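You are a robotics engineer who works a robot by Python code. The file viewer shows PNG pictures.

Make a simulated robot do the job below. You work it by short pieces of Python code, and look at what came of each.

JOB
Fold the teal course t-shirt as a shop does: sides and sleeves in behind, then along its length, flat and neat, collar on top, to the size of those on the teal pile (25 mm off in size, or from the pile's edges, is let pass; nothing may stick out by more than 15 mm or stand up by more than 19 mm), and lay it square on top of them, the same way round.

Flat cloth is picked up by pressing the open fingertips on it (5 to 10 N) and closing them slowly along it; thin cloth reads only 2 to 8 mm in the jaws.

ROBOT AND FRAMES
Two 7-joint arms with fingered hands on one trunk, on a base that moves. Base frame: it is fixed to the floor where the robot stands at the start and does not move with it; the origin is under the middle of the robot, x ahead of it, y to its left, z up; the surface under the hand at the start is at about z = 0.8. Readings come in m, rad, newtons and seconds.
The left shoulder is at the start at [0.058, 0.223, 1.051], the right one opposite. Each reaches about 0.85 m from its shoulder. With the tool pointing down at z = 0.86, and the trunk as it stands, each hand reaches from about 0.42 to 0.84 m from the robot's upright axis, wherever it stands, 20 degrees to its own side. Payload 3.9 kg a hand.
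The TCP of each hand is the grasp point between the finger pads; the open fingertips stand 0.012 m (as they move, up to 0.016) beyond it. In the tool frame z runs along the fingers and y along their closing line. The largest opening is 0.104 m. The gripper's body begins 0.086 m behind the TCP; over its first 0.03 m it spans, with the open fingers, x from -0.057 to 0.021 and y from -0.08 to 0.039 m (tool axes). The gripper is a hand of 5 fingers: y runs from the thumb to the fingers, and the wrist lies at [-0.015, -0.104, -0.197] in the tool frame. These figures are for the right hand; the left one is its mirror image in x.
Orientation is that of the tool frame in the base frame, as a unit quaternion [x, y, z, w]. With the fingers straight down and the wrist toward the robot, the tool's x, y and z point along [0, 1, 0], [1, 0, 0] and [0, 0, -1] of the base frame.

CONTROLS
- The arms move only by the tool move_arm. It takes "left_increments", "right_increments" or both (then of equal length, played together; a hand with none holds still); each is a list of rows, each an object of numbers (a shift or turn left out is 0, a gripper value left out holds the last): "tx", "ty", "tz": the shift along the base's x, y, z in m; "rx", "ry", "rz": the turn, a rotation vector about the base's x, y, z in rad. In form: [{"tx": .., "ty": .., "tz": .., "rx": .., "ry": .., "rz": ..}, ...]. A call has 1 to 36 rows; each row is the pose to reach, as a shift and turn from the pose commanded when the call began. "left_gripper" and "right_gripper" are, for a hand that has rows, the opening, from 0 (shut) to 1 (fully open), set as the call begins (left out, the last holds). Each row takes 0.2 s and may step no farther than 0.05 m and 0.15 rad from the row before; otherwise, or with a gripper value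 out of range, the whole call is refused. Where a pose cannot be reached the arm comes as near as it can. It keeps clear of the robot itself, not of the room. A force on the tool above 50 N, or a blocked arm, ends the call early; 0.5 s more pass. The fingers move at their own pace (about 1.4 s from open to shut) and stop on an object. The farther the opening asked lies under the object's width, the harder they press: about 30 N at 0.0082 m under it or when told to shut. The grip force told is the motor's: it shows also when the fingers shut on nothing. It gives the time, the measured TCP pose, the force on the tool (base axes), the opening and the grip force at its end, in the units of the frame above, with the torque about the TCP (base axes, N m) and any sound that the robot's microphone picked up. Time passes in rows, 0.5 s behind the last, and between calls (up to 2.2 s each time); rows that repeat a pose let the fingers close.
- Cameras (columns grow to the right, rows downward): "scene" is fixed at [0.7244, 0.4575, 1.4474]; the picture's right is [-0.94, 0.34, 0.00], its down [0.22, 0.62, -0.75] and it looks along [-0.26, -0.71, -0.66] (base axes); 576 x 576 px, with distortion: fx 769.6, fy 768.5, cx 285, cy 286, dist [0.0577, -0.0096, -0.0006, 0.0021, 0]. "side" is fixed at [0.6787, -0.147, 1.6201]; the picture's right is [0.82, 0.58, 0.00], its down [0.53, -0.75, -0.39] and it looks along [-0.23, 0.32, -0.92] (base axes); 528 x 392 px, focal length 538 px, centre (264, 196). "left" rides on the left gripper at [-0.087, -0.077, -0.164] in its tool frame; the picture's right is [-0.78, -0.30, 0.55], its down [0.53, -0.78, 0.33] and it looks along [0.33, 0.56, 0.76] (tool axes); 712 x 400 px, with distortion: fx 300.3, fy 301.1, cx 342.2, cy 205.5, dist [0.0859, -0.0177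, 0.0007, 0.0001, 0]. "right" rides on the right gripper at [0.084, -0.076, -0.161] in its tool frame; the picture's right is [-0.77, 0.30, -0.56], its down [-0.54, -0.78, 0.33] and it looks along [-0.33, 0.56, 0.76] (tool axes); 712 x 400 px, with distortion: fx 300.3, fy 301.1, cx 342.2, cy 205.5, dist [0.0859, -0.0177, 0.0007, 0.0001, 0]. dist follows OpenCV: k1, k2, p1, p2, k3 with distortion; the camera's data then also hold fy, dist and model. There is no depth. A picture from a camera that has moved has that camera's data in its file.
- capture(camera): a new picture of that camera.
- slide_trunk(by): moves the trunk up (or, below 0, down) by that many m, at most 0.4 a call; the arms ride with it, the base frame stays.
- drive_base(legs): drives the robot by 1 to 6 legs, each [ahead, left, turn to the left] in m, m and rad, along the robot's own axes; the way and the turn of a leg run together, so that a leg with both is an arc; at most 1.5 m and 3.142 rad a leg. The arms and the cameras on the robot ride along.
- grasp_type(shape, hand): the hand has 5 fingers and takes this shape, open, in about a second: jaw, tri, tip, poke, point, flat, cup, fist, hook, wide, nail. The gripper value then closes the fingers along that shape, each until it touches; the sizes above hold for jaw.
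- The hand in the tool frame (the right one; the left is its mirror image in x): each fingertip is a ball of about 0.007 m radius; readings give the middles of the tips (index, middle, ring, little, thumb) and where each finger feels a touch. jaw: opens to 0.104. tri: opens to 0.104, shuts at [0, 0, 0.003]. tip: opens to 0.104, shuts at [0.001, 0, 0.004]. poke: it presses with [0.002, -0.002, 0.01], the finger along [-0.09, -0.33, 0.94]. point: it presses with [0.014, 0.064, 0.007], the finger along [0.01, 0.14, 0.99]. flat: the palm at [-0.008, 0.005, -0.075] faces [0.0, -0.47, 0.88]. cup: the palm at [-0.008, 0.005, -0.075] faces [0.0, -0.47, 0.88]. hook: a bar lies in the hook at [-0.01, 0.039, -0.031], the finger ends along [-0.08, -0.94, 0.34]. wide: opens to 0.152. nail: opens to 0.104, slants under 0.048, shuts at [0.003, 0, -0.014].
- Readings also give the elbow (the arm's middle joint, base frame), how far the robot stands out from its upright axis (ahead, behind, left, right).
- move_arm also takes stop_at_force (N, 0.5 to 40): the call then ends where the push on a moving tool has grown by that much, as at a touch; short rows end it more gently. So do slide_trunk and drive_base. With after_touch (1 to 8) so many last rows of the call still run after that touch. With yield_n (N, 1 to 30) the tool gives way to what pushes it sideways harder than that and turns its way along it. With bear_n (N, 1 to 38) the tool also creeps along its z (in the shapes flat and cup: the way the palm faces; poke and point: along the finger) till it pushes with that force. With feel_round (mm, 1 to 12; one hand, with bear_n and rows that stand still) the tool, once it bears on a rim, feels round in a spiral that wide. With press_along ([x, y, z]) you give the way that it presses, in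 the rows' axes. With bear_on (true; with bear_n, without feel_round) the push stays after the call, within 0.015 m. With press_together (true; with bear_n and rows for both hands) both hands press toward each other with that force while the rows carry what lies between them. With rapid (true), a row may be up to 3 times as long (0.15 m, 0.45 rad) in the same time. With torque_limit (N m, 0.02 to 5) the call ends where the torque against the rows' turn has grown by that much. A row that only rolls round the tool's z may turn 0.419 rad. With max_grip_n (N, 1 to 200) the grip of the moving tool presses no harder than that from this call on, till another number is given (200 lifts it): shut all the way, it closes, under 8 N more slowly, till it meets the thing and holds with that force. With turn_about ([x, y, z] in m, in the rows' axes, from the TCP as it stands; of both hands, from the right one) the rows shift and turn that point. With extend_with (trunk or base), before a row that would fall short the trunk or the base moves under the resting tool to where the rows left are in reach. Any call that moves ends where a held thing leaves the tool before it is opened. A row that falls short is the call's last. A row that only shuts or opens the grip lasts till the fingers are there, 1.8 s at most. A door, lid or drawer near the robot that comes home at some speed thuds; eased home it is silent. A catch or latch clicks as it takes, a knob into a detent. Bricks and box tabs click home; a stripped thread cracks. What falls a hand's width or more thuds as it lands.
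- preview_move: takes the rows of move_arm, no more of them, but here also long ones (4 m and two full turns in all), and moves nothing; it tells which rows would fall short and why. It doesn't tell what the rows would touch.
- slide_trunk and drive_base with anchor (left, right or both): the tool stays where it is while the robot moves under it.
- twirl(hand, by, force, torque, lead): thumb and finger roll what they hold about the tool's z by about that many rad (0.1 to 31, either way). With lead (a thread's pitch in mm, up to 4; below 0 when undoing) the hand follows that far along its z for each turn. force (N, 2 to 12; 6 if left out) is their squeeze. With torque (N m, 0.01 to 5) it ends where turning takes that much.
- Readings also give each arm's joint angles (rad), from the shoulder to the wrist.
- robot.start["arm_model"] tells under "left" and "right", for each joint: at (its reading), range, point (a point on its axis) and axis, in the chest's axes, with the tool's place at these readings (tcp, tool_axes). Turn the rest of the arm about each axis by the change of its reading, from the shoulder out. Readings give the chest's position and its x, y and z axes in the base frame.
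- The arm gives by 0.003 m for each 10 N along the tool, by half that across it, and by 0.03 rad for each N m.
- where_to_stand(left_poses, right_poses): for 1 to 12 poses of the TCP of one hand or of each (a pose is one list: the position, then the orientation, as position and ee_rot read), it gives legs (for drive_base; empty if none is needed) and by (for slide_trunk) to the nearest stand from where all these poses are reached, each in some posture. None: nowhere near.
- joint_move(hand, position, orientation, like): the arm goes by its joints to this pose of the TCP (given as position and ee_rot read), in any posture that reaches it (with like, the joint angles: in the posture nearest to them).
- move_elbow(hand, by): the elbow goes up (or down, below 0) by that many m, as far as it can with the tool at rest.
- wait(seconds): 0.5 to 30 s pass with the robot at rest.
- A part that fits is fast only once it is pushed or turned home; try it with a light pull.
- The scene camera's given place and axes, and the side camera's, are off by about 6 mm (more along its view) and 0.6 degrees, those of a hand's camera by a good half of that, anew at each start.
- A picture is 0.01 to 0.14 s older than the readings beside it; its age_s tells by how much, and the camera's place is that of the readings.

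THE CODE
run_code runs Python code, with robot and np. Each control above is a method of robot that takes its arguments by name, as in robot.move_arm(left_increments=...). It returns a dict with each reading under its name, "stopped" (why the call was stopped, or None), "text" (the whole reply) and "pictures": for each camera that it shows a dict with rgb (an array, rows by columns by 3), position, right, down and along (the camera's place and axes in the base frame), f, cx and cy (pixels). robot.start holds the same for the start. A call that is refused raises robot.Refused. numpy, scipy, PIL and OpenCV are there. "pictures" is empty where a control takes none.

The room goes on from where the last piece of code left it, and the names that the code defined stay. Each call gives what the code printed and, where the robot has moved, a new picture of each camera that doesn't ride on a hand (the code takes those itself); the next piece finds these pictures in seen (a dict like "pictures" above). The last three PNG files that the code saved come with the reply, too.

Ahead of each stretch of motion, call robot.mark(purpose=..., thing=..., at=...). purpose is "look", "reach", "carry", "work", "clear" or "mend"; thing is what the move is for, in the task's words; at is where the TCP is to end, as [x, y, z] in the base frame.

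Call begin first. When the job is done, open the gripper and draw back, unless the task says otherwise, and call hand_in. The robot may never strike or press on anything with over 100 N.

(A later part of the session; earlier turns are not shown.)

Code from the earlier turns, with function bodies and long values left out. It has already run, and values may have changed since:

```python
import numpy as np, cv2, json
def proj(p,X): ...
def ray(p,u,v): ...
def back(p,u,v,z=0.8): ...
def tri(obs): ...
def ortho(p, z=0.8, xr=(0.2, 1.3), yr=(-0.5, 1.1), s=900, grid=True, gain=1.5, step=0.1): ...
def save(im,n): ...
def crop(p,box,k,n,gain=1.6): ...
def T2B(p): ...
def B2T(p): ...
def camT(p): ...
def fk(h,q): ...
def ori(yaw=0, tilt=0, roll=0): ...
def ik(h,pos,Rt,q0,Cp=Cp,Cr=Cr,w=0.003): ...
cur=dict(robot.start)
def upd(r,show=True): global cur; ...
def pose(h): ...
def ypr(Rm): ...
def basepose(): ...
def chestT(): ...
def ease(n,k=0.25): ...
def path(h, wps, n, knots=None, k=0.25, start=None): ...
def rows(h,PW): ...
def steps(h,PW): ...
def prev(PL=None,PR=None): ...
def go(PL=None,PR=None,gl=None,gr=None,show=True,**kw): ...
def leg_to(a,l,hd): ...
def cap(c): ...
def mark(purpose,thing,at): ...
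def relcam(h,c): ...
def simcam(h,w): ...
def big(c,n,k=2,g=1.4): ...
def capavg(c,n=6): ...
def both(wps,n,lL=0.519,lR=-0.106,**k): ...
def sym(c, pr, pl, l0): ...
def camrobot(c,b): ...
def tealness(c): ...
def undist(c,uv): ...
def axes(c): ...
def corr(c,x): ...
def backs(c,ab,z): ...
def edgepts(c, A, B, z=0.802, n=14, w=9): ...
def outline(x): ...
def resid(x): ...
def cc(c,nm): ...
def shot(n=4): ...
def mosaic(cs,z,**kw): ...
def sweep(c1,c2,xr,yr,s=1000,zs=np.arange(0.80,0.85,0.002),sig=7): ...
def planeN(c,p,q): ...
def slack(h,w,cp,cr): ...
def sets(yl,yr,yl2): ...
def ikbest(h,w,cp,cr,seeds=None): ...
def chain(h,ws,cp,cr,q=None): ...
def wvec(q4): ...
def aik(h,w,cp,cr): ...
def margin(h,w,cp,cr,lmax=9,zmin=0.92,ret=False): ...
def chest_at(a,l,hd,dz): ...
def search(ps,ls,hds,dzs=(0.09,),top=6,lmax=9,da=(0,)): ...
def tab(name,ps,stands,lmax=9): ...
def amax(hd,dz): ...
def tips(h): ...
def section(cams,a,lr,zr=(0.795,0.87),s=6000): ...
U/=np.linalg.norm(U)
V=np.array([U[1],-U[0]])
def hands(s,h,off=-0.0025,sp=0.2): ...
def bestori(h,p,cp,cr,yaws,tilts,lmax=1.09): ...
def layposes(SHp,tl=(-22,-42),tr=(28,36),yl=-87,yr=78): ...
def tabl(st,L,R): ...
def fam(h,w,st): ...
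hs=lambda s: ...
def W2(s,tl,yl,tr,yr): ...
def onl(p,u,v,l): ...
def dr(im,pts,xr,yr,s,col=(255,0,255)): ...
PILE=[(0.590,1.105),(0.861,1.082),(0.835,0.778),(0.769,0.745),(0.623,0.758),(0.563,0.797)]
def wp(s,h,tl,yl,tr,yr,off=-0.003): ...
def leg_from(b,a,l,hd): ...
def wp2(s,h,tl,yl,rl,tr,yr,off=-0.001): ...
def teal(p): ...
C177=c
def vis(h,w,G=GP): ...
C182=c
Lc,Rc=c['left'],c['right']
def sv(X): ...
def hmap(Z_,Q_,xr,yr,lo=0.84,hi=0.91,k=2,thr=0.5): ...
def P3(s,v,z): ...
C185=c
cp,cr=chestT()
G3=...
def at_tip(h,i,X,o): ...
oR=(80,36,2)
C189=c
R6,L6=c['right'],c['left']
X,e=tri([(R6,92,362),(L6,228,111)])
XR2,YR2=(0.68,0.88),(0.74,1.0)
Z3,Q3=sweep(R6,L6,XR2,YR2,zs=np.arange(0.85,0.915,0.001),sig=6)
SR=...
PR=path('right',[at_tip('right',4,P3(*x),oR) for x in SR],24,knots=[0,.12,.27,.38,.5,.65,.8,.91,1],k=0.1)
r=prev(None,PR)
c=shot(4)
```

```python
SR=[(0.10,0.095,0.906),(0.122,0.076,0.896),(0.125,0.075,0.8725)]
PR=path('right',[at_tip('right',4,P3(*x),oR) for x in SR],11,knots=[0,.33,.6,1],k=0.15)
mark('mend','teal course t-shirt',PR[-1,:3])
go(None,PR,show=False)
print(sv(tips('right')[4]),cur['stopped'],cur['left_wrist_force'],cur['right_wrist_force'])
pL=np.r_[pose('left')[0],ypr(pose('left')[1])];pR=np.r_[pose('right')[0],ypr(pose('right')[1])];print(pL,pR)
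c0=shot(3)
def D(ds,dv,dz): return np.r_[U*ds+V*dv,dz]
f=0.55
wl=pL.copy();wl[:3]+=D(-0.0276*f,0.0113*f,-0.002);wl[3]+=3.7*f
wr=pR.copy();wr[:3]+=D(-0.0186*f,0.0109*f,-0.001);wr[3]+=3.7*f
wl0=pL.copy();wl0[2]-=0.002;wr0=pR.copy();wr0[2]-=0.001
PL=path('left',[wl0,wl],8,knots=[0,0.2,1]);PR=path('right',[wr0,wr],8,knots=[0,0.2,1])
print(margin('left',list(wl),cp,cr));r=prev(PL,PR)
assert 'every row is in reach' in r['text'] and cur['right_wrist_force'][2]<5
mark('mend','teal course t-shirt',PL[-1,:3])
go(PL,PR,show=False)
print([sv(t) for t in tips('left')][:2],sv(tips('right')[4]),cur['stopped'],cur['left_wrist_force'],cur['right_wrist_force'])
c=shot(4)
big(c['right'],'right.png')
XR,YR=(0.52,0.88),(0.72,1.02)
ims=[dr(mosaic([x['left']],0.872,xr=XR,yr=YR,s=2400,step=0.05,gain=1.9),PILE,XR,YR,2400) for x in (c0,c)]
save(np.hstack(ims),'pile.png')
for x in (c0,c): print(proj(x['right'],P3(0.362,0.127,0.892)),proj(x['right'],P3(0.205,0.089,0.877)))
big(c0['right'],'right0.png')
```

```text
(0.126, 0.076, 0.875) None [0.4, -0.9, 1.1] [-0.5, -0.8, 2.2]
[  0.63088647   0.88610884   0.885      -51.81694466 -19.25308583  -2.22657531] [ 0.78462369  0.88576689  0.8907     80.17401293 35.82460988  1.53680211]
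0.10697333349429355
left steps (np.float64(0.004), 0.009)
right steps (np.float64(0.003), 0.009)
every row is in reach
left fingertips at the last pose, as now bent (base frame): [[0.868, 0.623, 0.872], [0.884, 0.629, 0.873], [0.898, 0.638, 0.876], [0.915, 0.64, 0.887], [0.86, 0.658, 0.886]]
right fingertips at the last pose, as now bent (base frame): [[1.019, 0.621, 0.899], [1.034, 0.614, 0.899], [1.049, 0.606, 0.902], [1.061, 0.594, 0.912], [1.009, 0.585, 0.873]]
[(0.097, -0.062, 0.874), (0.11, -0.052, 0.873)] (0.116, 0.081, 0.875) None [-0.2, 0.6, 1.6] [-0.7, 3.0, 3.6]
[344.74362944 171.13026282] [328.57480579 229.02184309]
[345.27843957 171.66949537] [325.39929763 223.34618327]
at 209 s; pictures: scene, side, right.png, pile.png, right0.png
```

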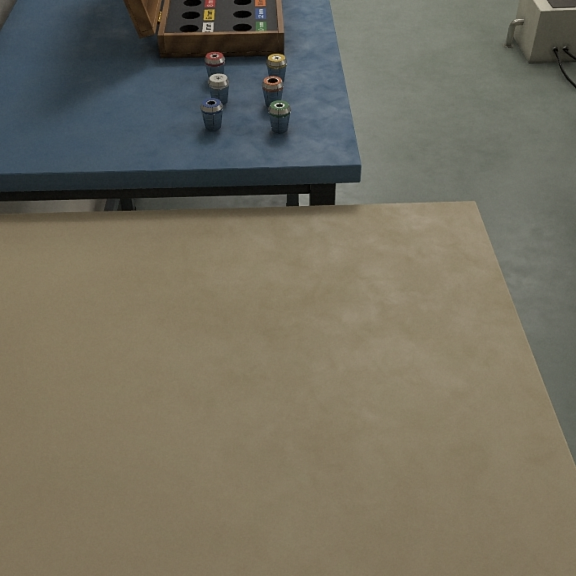

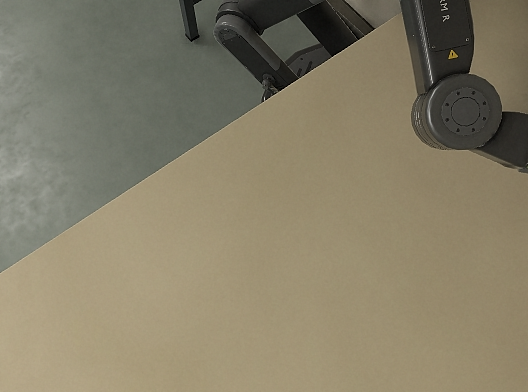

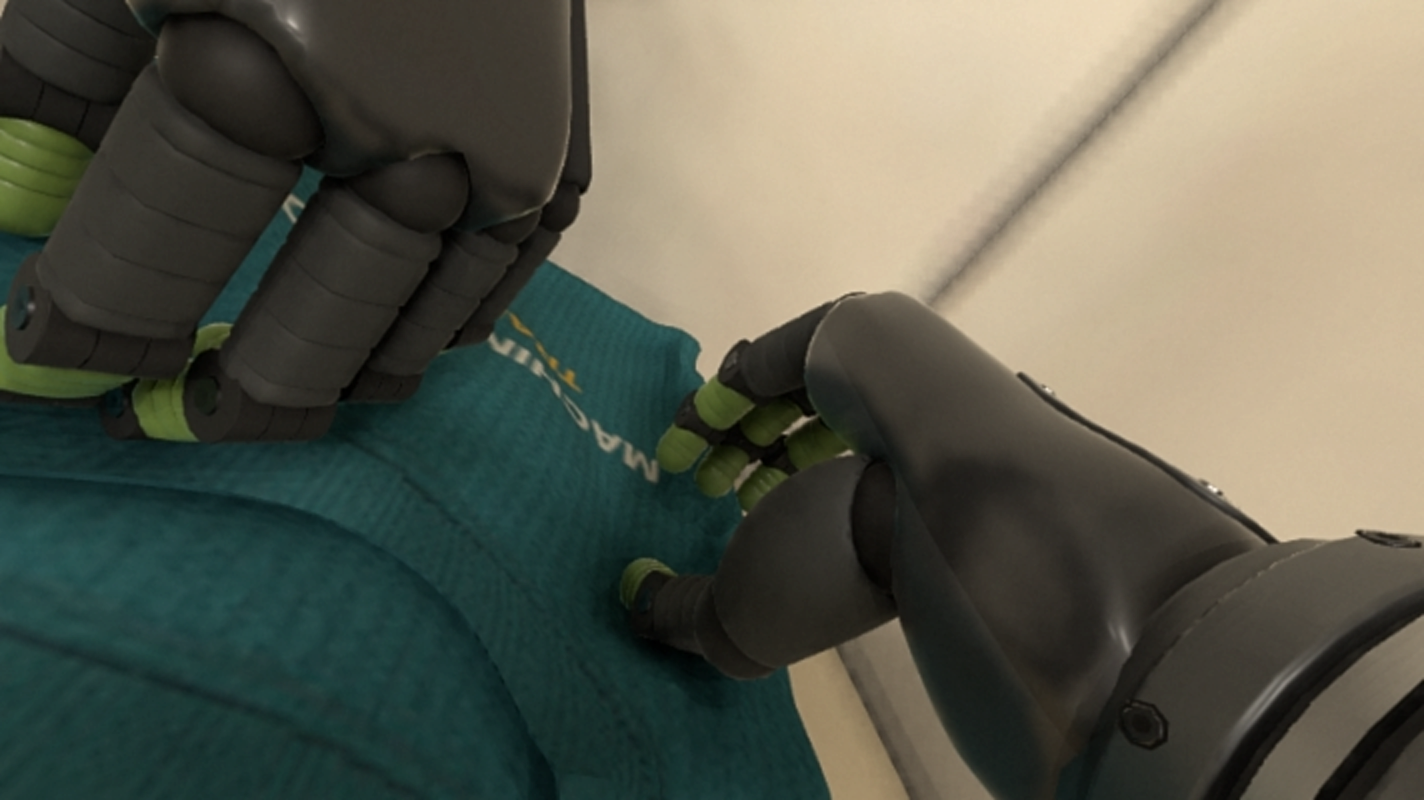

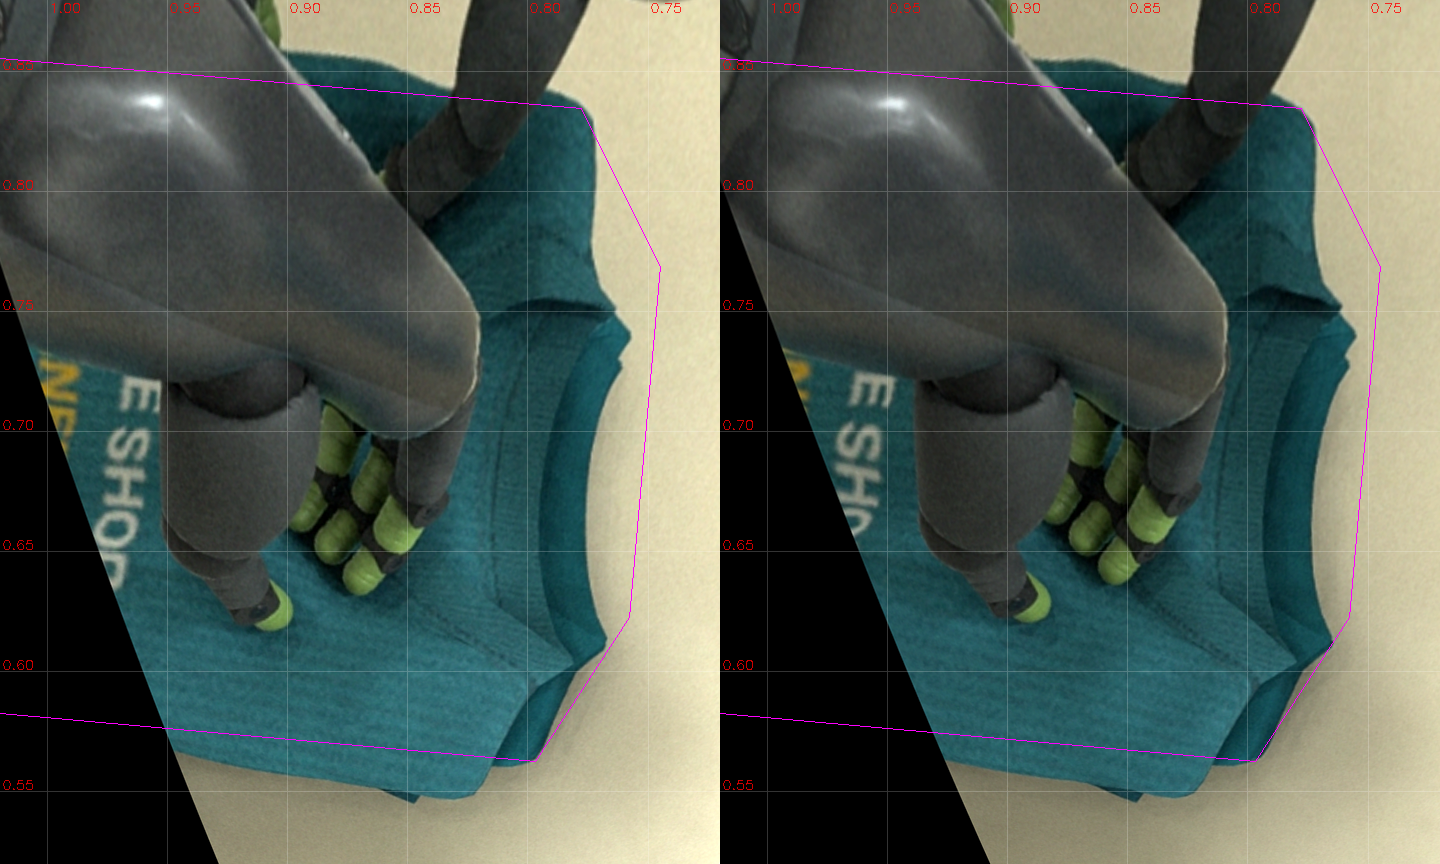

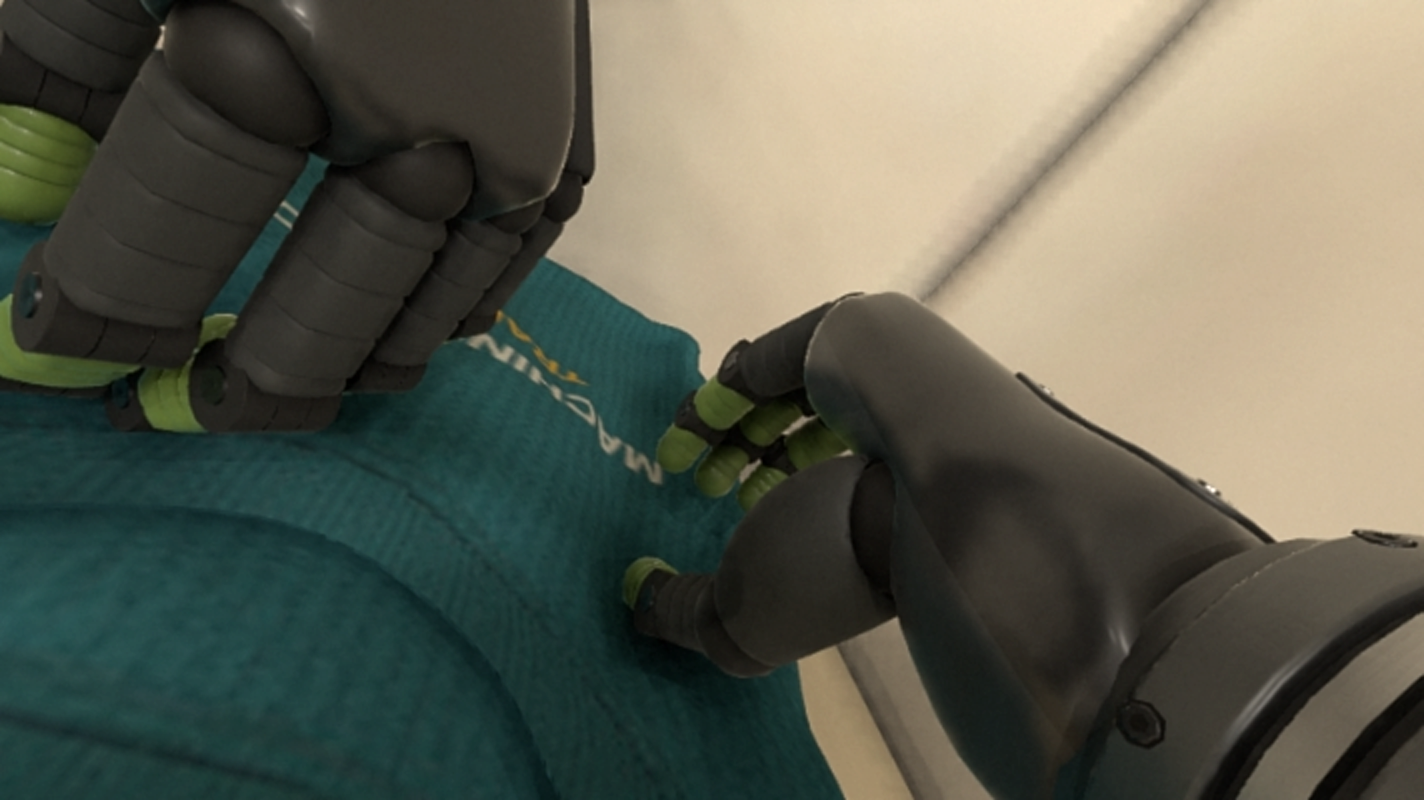

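```python
print(cur['time_s'],[sv(t) for t in tips('left')][:2],sv(tips('right')[4]),cur['left_wrist_force'],cur['right_wrist_force'])
C209=c
XR,YR=(0.52,0.88),(0.72,1.02); S_=2400
A_=[ortho(x['left'],z=0.876,xr=XR,yr=YR,s=S_,grid=False,gain=1.9) for x in (c0,c)]
def shift_at(A,B,a,l,r=45,m=50):
    i,j=int((XR[1]-a)*S_),int((YR[1]-l)*S_)
    T=A[i-r:i+r,j-r:j+r].astype(np.float32);I=B[max(i-r-m,0):i+r+m,max(j-r-m,0):j+r+m].astype(np.float32)
    res_=cv2.matchTemplate(I,T,cv2.TM_CCOEFF_NORMED);_,mx,_,p=cv2.minMaxLoc(res_)
    return round(-(p[1]+max(i-r-m,0)-(i-r))/S_,4),round(-(p[0]+max(j-r-m,0)-(j-r))/S_,4),round(mx,2)
for nm,a,l in (('print',0.70,0.965),('near hem',0.549,0.845),('near shoulder',0.553,0.825),('near tip',0.605,0.785),('back neck',0.66,0.80),('far shoulder',0.83,0.78),('far tip',0.752,0.772)):
    print(nm,'(da,dl,q)',shift_at(A_[0],A_[1],a,l,r=25))
save(np.hstack(A_),'pile.png')
```

```text
209.3 [(0.097, -0.062, 0.874), (0.11, -0.052, 0.873)] (0.116, 0.081, 0.875) [-0.2, 0.6, 1.6] [-0.7, 3.0, 3.6]
print (da,dl,q) (0.0017, -0.0042, 0.94)
near hem (da,dl,q) (0.0008, -0.0013, 0.98)
near shoulder (da,dl,q) (0.0008, -0.0008, 0.98)
near tip (da,dl,q) (0.0008, -0.0029, 0.94)
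back neck (da,dl,q) (0.0008, -0.0021, 0.95)
far shoulder (da,dl,q) (-0.0021, -0.0008, 0.99)
far tip (da,dl,q) (0.0013, -0.0021, 0.98)
at 209 s; pictures: pile.png
```

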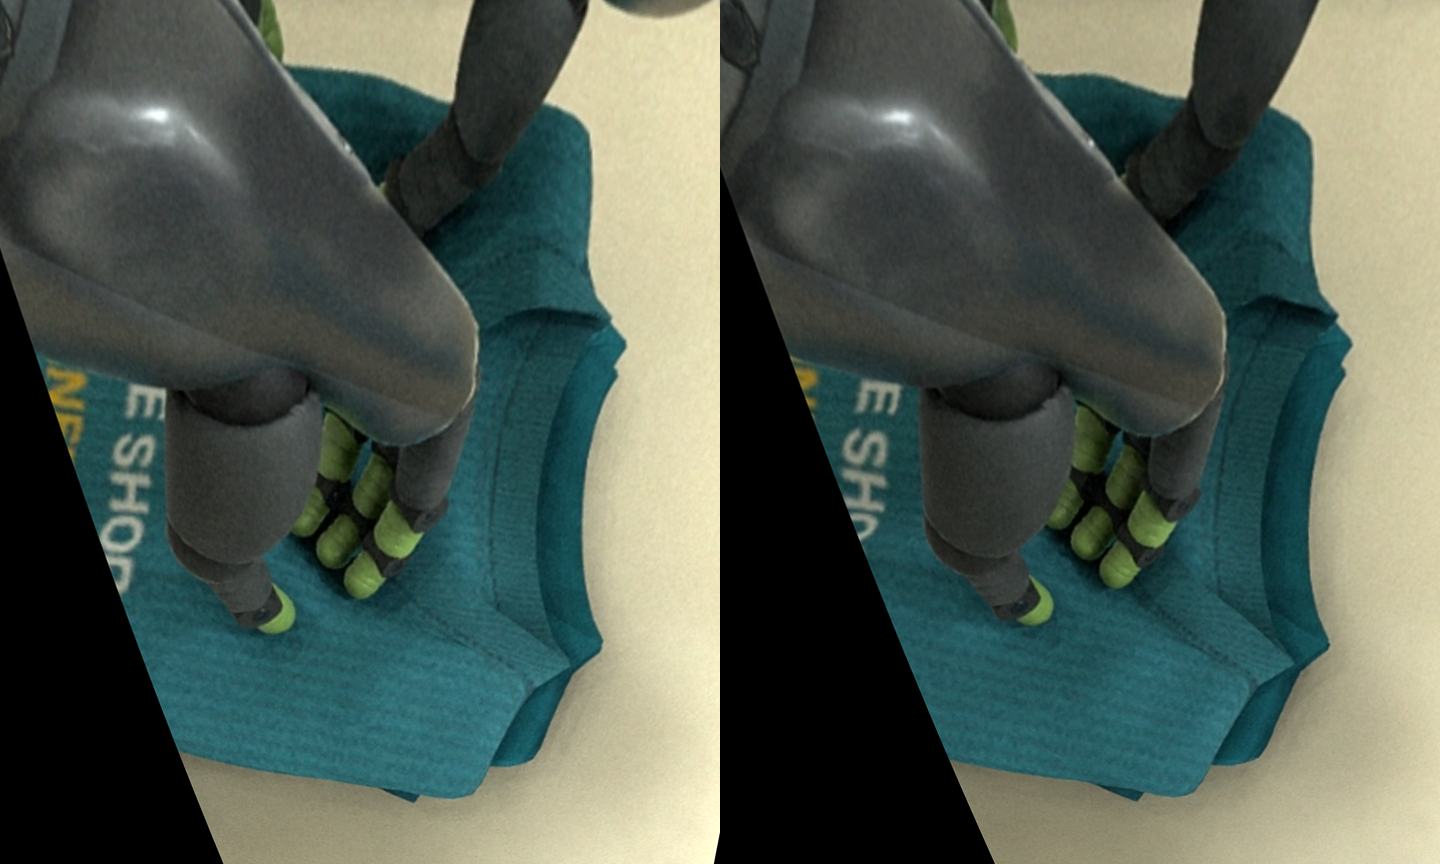

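```python
cp,cr=chestT()
# wall corner from several right-camera views (dark line), as bearings
def cornerline(p,pts):
    return [(p['position'][:2],ray(p,u/2,v/2)[:2]/np.linalg.norm(ray(p,u/2,v/2)[:2])) for u,v in pts]
Ls=cornerline(C177['right'],[(1100,407),(1400,175)])+cornerline(C182['right'],[(830,180),(1040,15)])+cornerline(C185['right'],[(690,255),(850,15)])+cornerline(C189['right'],[(800,283),(1020,15)])
A=np.zeros((2,2));b=np.zeros(2)
for p,d in Ls: M=np.eye(2)-np.outer(d,d);A+=M;b+=M@p
X=np.linalg.solve(A,b);print('corner',X,[round(float(d[0]*(X-p)[1]-d[1]*(X-p)[0]),4) for p,d in Ls])
TIP={'right':np.array([[0.006,0.059,0.003],[-0.011,0.059,0.004],[-0.028,0.06,0],[-0.043,0.057,-0.019],[0,-0.06,0.002]])};TIP['left']=TIP['right']*[-1,1,1]
def at_open(h,i,X,o): return list(np.array(X)-ori(*o)@TIP[h][i])+list(o)
for h in ('left','right'):
  for o in ((79,-9,0),(79,-6,0),(79,-9,-4),(79,-9,4),(70,-9,0)):
    out=[]
    for X in ([0.682,1.143,0.91],[0.682,1.143,0.868],[0.680,1.112,0.868]):
        w=at_open(h,1,X,o); S=aik(h,w,cp,cr); m,Q,el=margin(h,w,cp,cr,ret=True)
        out.append((round(float(m),2),None if S is None else round(float(S[1][:,1].max()),3)))
    print(h,o,out,np.round(Q,2) if Q is not None else None,np.round(el,2) if el is not None else None)
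print(cur['left_joint angles'],cur['right_joint angles'])
for z in (0.875,): print([np.round(back(Lc,u,v,z)[:2],3).tolist() for u,v in ((432,382.5),(410,382.5),(380,382.5),(350,384),(320,385),(290,388),(265,394))])
```

```text
corner [1.03717213 1.17848707] [0.0004, -0.0002, 0.0011, -0.0018, 0.0011, -0.0016, 0.0015, -0.0005]
left (79, -9, 0) [(0.2, 1.089), (0.18, 1.081), (0.15, 1.07)] [ 1.47 -0.25 -1.58  0.64  0.99 -1.56  1.75] [0.36 1.07 1.12]
left (79, -6, 0) [(0.2, 1.087), (0.18, 1.079), (0.14, 1.066)] [ 1.45 -0.27 -1.58  0.65  0.92 -1.57  1.78] [0.36 1.07 1.12]
left (79, -9, -4) [(0.28, 1.112), (0.26, 1.106), (0.22, 1.093)] [ 1.45 -0.18 -1.55  0.79  0.93 -1.55  1.85] [0.35 1.09 1.12]
left (79, -9, 4) [(0.1, 1.056), (0.07, 1.043), (0.04, 1.035)] [ 1.48 -0.36 -1.6   0.43  1.02 -1.55  1.62] [0.37 1.04 1.13]
left (70, -9, 0) [(0.31, 1.121), (0.29, 1.116), (0.25, 1.103)] [ 1.46 -0.15 -1.56  0.84  0.95 -1.54  1.69] [0.35 1.1  1.12]
right (79, -9, 0) [(0.47, 0.93), (0.45, 0.928), (0.53, 0.931)] [ 1.71  0.33 -2.01  1.25  1.77 -0.74  0.05] [0.6  0.7  1.19]
right (79, -6, 0) [(0.5, 0.931), (0.48, 0.929), (0.55, 0.931)] [ 1.68  0.38 -1.96  1.3   1.68 -0.7   0.09] [0.6  0.69 1.18]
right (79, -9, -4) [(0.49, 0.933), (0.48, 0.932), (0.55, 0.934)] [ 1.72  0.33 -2.    1.3   1.64 -0.74  0.13] [0.6  0.7  1.19]
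right (79, -9, 4) [(0.44, 0.925), (0.43, 0.923), (0.5, 0.927)] [ 1.71  0.33 -2.02  1.2   1.91 -0.74 -0.04] [0.6  0.71 1.19]
right (70, -9, 0) [(0.5, 0.935), (0.48, 0.933), (0.56, 0.935)] [ 1.71  0.33 -1.99  1.31  1.6  -0.76  0.36] [0.6  0.71 1.19]
[1.494, -0.295, -1.621, 0.829, 1.625, -1.19, -0.311] [0.775, 0.888, -0.757, 1.25, 2.29, -0.757, -1.328]
[[0.618, 1.151], [0.645, 1.145], [0.684, 1.138], [0.726, 1.131], [0.77, 1.123], [0.816, 1.117], [0.858, 1.116]]
at 209 s; pictures: none, as the robot has not moved
```

```python
best=None
for a_ in (0.56,0.58,0.60):
  for l_ in (0.88,0.91,0.94):
    w=[a_,l_,1.28,-52,-19,-2]; S=aik('left',w,cp,cr)
    print(a_,l_,round(float(margin('left',w,cp,cr)),2),None if S is None else round(float(S[1][:,1].max()),3),''.join(str(int(vis('left',w,g[None])[0])) for g in G3),np.round(simcam('left',w)['position'],2))
PL=path('left',[[0.637,0.874,0.93,-50,-19,-2],[0.63,0.885,1.10,-52,-19,-3],[0.58,0.91,1.28,-52,-19,-2]],18,knots=[0,0.18,0.58,1])
PR=path('right',[[0.788,0.878,0.925,82,35,1.5],[0.775,0.89,0.96,81,22,1]],18,knots=[0,0.3,1])
el=[round(float(aik('left',list(w),cp,cr)[1][:,1].max()),3) for w in PL];print(el)
mg=[round(float(margin('left',list(w),cp,cr)),2) for w in PL];print(mg)
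r=prev(PL,PR)
```

```text
0.56 0.88 0.13 1.032 100111011 [0.48 0.85 1.46]
0.56 0.91 0.19 1.054 100111111 [0.48 0.88 1.46]
0.56 0.94 0.24 1.072 100111111 [0.48 0.91 1.46]
0.58 0.88 -0.03 0.983 100111011 [0.5  0.85 1.46]
0.58 0.91 0.06 1.011 100111111 [0.5  0.88 1.46]
0.58 0.94 0.11 1.032 100111111 [0.5  0.91 1.46]
0.6 0.88 -1.02 None 110111011 [0.52 0.85 1.46]
0.6 0.91 -1.01 None 100111111 [0.52 0.88 1.46]
0.6 0.94 -1.01 None 100111111 [0.52 0.91 1.46]
[1.056, 1.057, 1.059, 1.061, 1.063, 1.064, 1.063, 1.06, 1.056, 1.05, 1.043, 1.039, 1.035, 1.03, 1.025, 1.02, 1.015, 1.011]
[0.1, 0.11, 0.11, 0.12, 0.12, 0.12, 0.12, 0.12, 0.11, 0.1, 0.09, 0.08, 0.08, 0.08, 0.08, 0.07, 0.07, 0.06]
left steps (np.float64(0.032), 0.009)
right steps (np.float64(0.008), 0.028)
left hand would fall short: row 17, 18 (row 17: the arm would meet the robot's body; short by 0.005 m and 0.0 rad; the last pose is in reach with the trunk moved by 0.05 m; with extend_with the robot looks for a place from which the rows are in reach)
left fingertips at the last pose, as now bent (base frame): [[0.826, 0.677, 1.271], [0.842, 0.684, 1.271], [0.856, 0.692, 1.275], [0.873, 0.692, 1.285], [0.819, 0.712, 1.283]]
right fingertips at the last pose, as now bent (base frame): [[1.011, 0.64, 0.962], [1.026, 0.632, 0.963], [1.041, 0.624, 0.966], [1.053, 0.614, 0.977], [0.997, 0.598, 0.946]]
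at 209 s; pictures: scene, side
```

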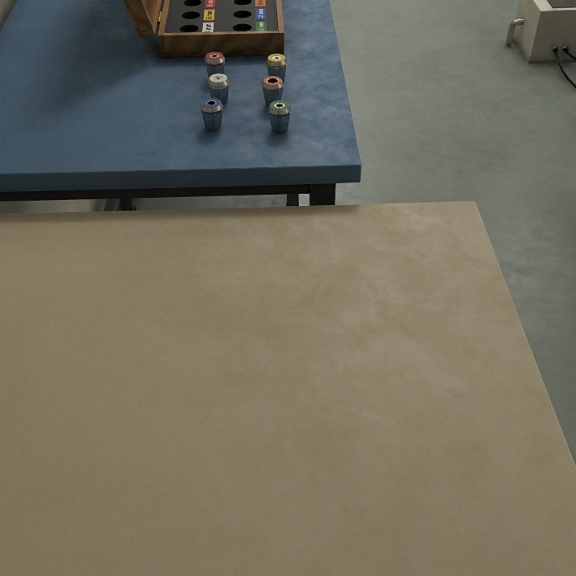

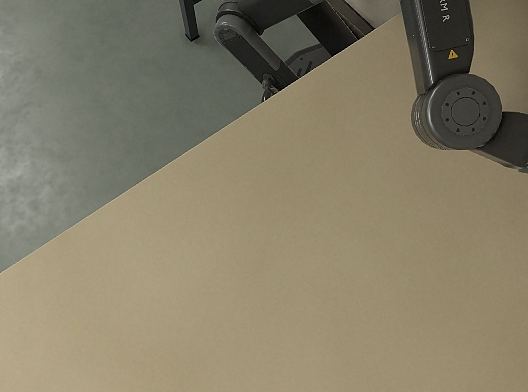

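```python
PL=path('left',[[0.637,0.876,0.93,-50,-19,-2],[0.622,0.892,1.10,-52,-19,-3],[0.555,0.925,1.275,-52,-19,-2]],18,knots=[0,0.18,0.58,1])
el=[round(float(aik('left',list(w),cp,cr)[1][:,1].max()),3) for w in PL];print(el)
mg=[round(float(margin('left',list(w),cp,cr)),2) for w in PL];print(mg)
r=prev(PL,PR)
assert 'every row is in reach' in r['text'] and max(el)<1.085
mark('clear','teal course t-shirt',PL[-1,:3])
go(PL,PR,show=False)
print(pose('left')[0],pose('right')[0],B2T(cur['left_elbow']),B2T(cur['right_elbow']),cur['stopped'])
c=shot(4);C213=c
big(c['left'],'left.png');big(c['right'],'right.png')
XR,YR=(0.52,0.90),(0.72,1.19)
save(dr(mosaic([c['left']],0.876,xr=XR,yr=YR,s=2200,step=0.05,gain=1.8),PILE,XR,YR,2200),'pile.png')
```

```text
[1.056, 1.058, 1.06, 1.062, 1.065, 1.067, 1.069, 1.069, 1.068, 1.066, 1.064, 1.065, 1.067, 1.07, 1.072, 1.074, 1.075, 1.075]
[0.1, 0.11, 0.11, 0.12, 0.13, 0.14, 0.14, 0.15, 0.15, 0.15, 0.15, 0.17, 0.19, 0.21, 0.23, 0.24, 0.25, 0.26]
left steps (np.float64(0.032), 0.009)
right steps (np.float64(0.008), 0.028)
every row is in reach
left fingertips at the last pose, as now bent (base frame): [[0.807, 0.698, 1.266], [0.822, 0.706, 1.266], [0.836, 0.714, 1.27], [0.854, 0.714, 1.28], [0.799, 0.734, 1.278]]
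right fingertips at the last pose, as now bent (base frame): [[1.011, 0.64, 0.962], [1.026, 0.632, 0.963], [1.041, 0.624, 0.966], [1.053, 0.614, 0.977], [0.997, 0.598, 0.946]]
[0.55491479 0.92454923 1.2751    ] [0.77619815 0.88857585 0.9579    ] [0.29747034 1.07725039 1.364     ] [0.57050783 0.4868848  1.09      ] None
at 214 s; pictures: scene, side, left.png, right.png, pile.png
```

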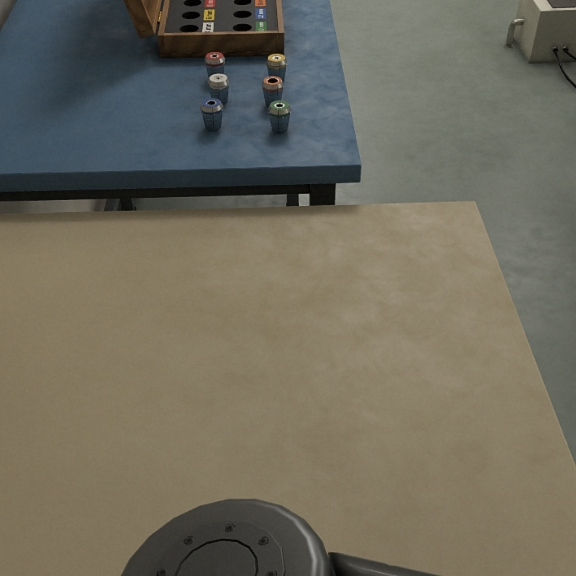

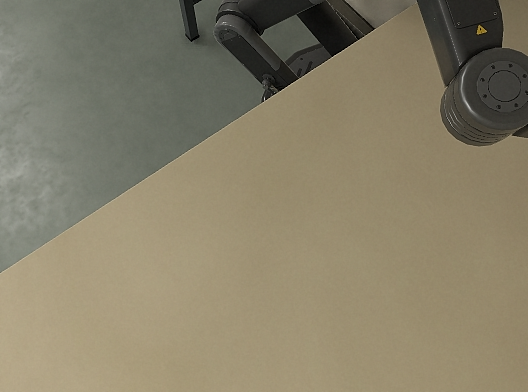

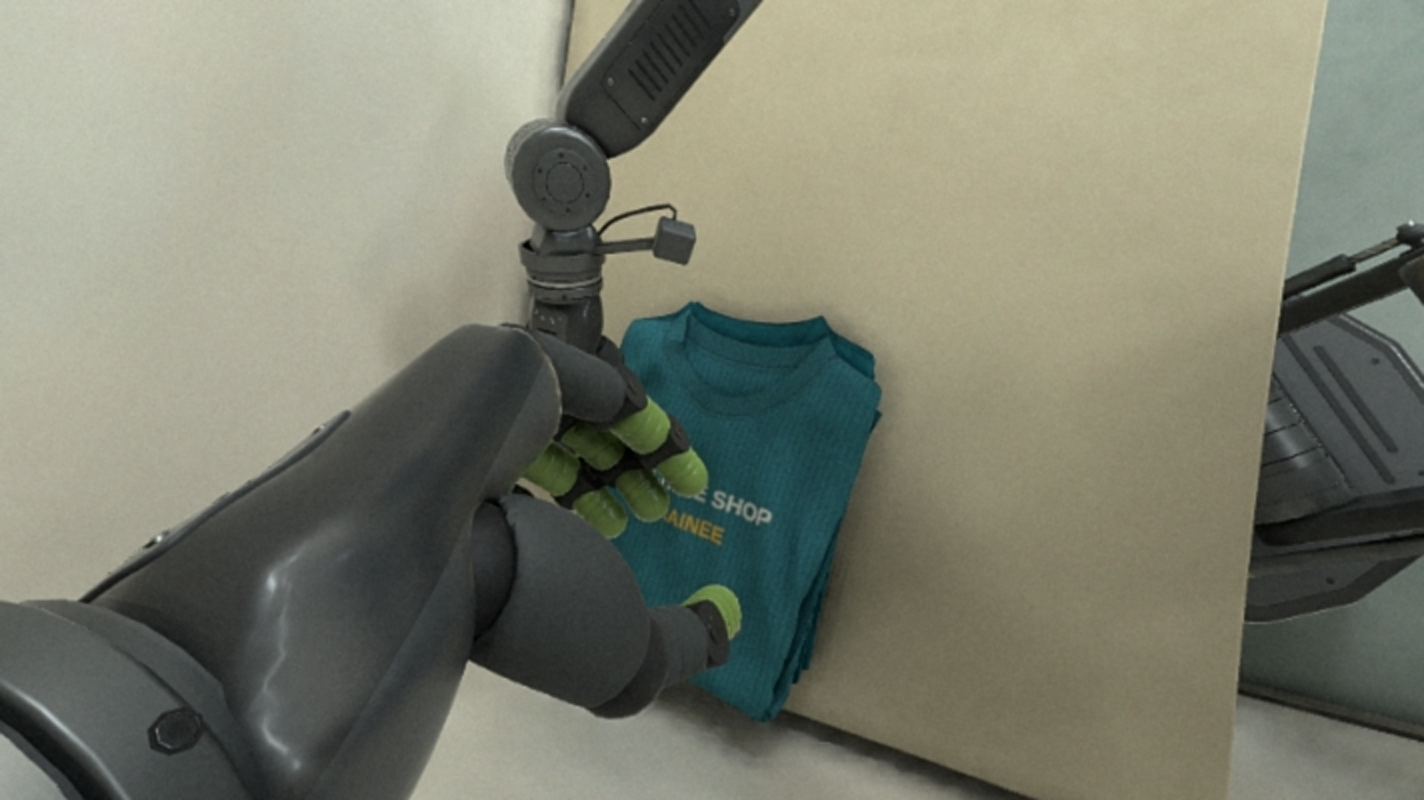

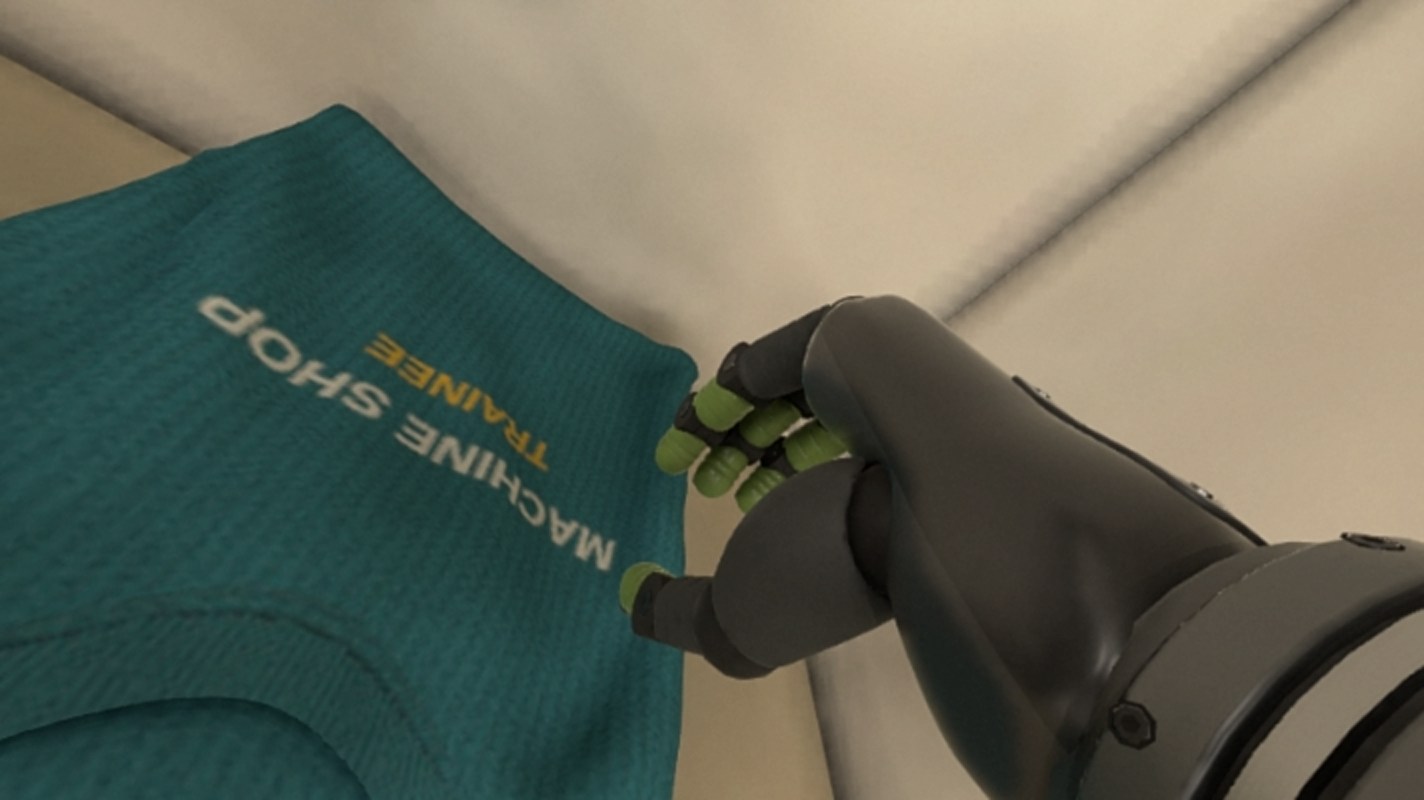

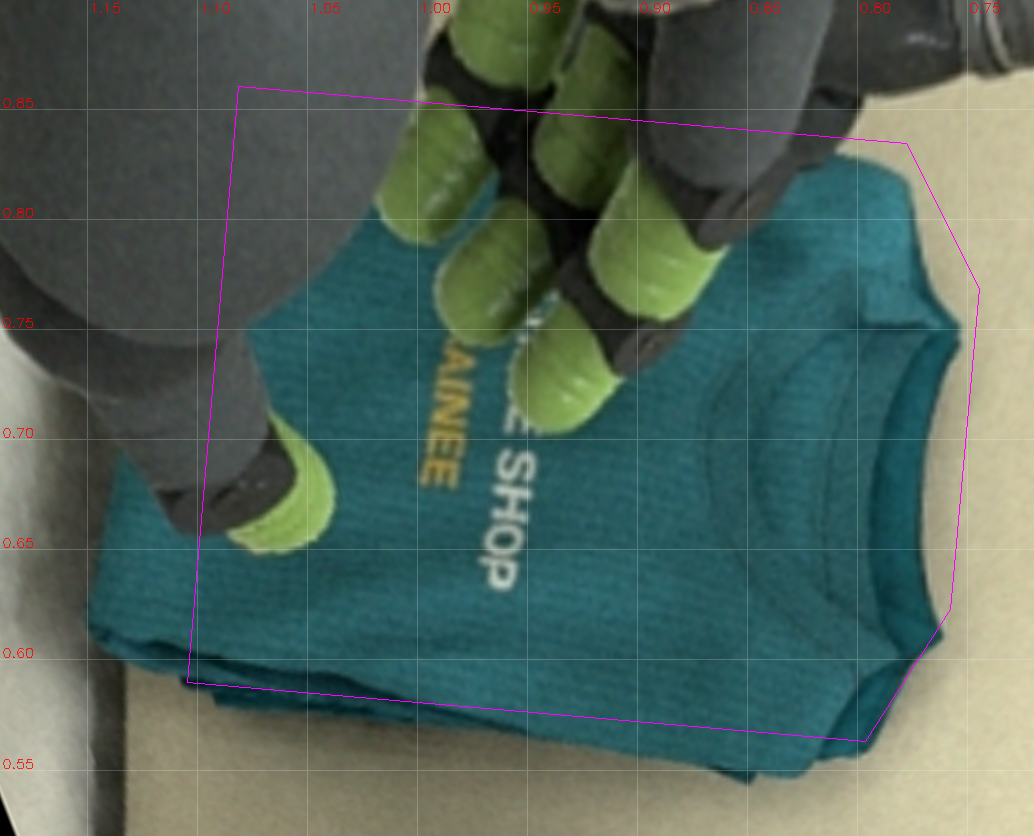

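```python
oP=(79,-8,0)
wH=at_open('right',1,[0.684,1.143,0.908],oP);print(np.round(wH,3))
PR=path('right',[[0.735,0.98,0.975,80,8,0],[0.68,1.065,0.945,79,-5,0],wH],18,knots=[0,0.38,0.76,1])
print([round(float(margin('right',list(w),cp,cr)),2) for w in PR])
print([round(float((w[:3]+ori(*w[3:])@np.array([-0.011,0.074,-0.045]))[1]),3) for w in PR[-6:]])
r=prev(None,PR)
assert 'every row is in reach' in r['text']
mark('mend','teal course t-shirt',PR[-1,:3])
go(None,PR,gr=1.0,show=False)
print(tips('right').round(4),B2T(cur['right_elbow']),cur['stopped'],cur['right_wrist_force'])
c=shot(4);C218=c
big(c['left'],'left.png');big(c['right'],'right.png')
save(dr(mosaic([c['right']],0.876,xr=(0.58,0.90),yr=(0.95,1.19),s=3000,step=0.02,gain=1.8),PILE,(0.58,0.90),(0.95,1.19),3000),'pile.png');print(c['right']['position'])
```

```text
[ 0.662  1.088  0.92  79.    -8.     0.   ]
[0.61, 0.62, 0.62, 0.62, 0.62, 0.62, 0.61, 0.6, 0.59, 0.57, 0.55, 0.53, 0.51, 0.5, 0.48, 0.48, 0.47, 0.47]
[1.141, 1.15, 1.157, 1.161, 1.163, 1.164]
right steps (np.float64(0.021), 0.047)
every row is in reach
right fingertips at the last pose, as now bent (base frame): [[0.963, 0.863, 0.913], [0.978, 0.855, 0.914], [0.993, 0.849, 0.917], [1.008, 0.844, 0.928], [0.946, 0.82, 0.92]]
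[[0.6669 1.1461 0.9093]
 [0.6845 1.1439 0.9083]
 [0.7012 1.1423 0.9119]
 [0.7156 1.1387 0.9313]
 [0.6501 1.0311 0.9268]] [0.59013009 0.7152003  1.127     ] None [0.0, 0.2, -0.6]
[0.56775682 1.04849534 1.09096742]
at 218 s; pictures: scene, side, left.png, right.png, pile.png
```

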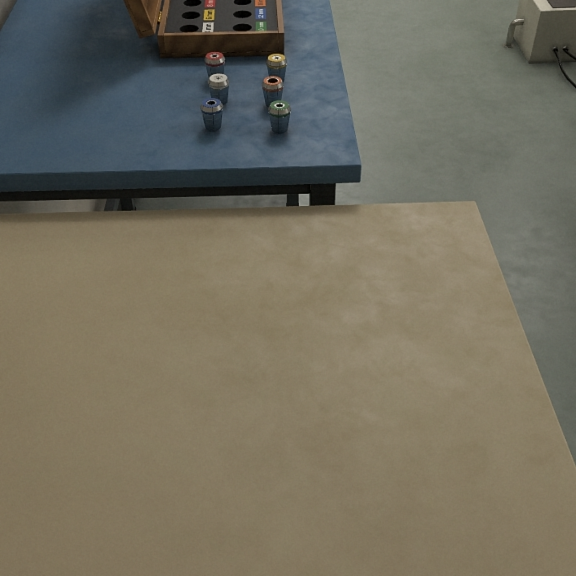

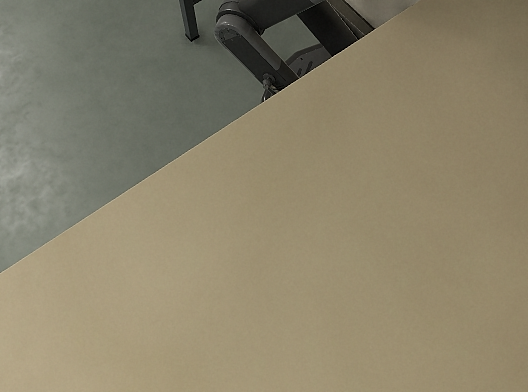

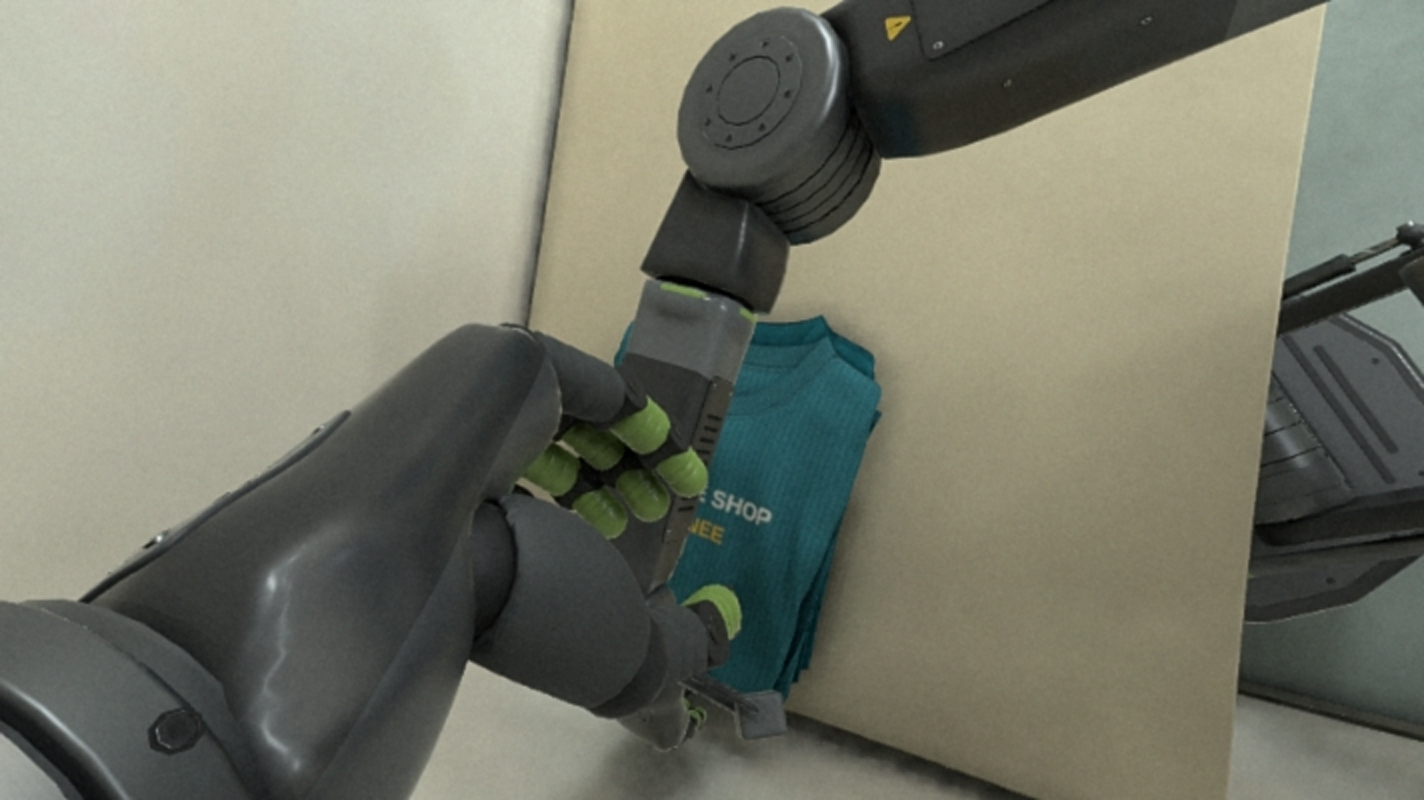

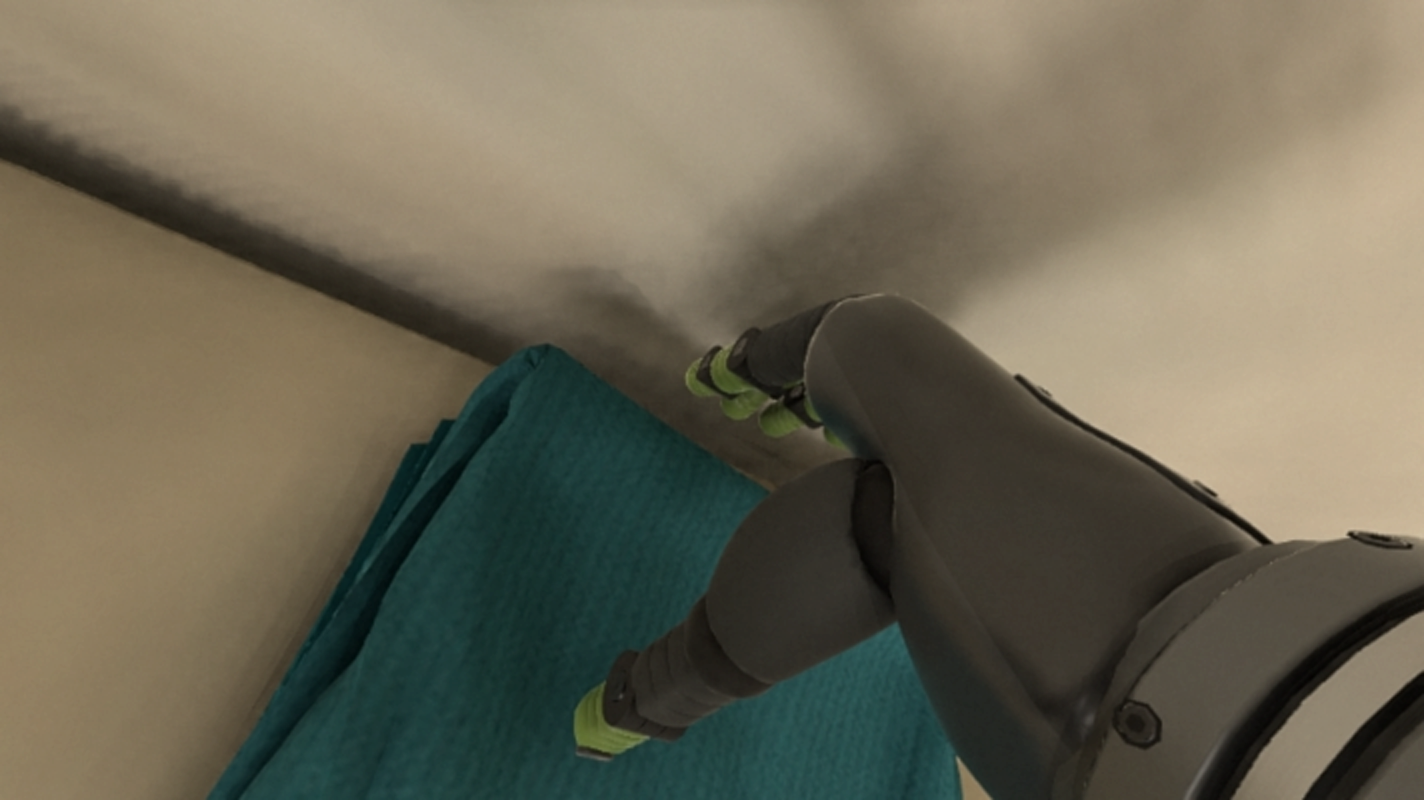

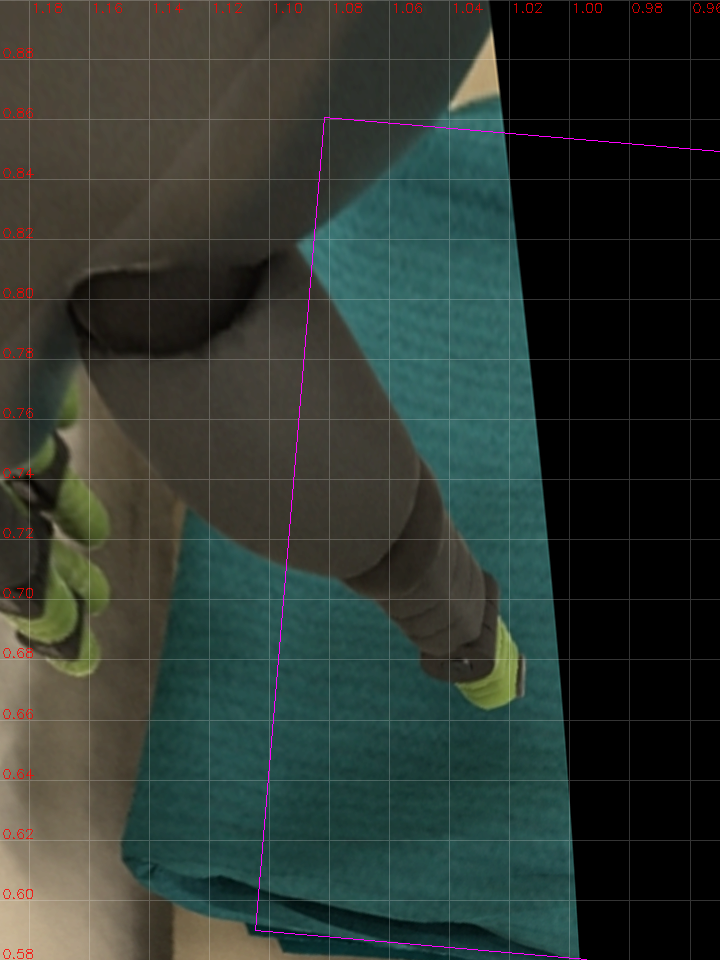

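```python
T0=np.array([0.684,1.1465,0.869])
WP=[at_open('right',1,X,oP) for X in ([0.684,1.1465,0.890],[0.684,1.1462,0.873],T0+np.r_[-U*0.006,0],T0+np.r_[-U*0.021,0])]
PR=path('right',WP,16,k=0.12)
mark('mend','teal course t-shirt',PR[-1,:3])
go(None,PR,show=False,stop_at_force=6)
print(tips('right').round(4),cur['stopped'],cur['right_wrist_force'])
c=shot(4);C222=c
big(c['right'],'right.png')
XR,YR=(0.52,0.76),(0.72,1.19); S_=2400
A_=[ortho(x['left'],z=0.876,xr=XR,yr=YR,s=S_,grid=False,gain=1.9) for x in (C218,c)]
for nm,a,l in (('print',0.65,0.962),('yellow',0.685,0.99),('near hem',0.549,0.845),('near shoulder',0.553,0.825),('near tip',0.605,0.785)):
    print(nm,'(da,dl,q)',shift_at(A_[0],A_[1],a,l,r=25))
save(np.vstack([dr(x.copy(),PILE,XR,YR,S_) for x in A_]),'pile.png')
```

```text
[[0.6653 1.1272 0.8706]
 [0.6829 1.1251 0.8694]
 [0.6997 1.1235 0.8728]
 [0.7143 1.1201 0.8921]
 [0.6489 1.0124 0.8892]] None [-0.2, 0.4, 0.2]
print (da,dl,q) (-0.0004, -0.0004, 0.98)
yellow (da,dl,q) (0.0, -0.0004, 0.98)
near hem (da,dl,q) (0.0, 0.0, 0.99)
near shoulder (da,dl,q) (0.0, 0.0, 0.99)
near tip (da,dl,q) (0.0, 0.0, 0.99)
at 222 s; pictures: scene, side, right.png, pile.png
```

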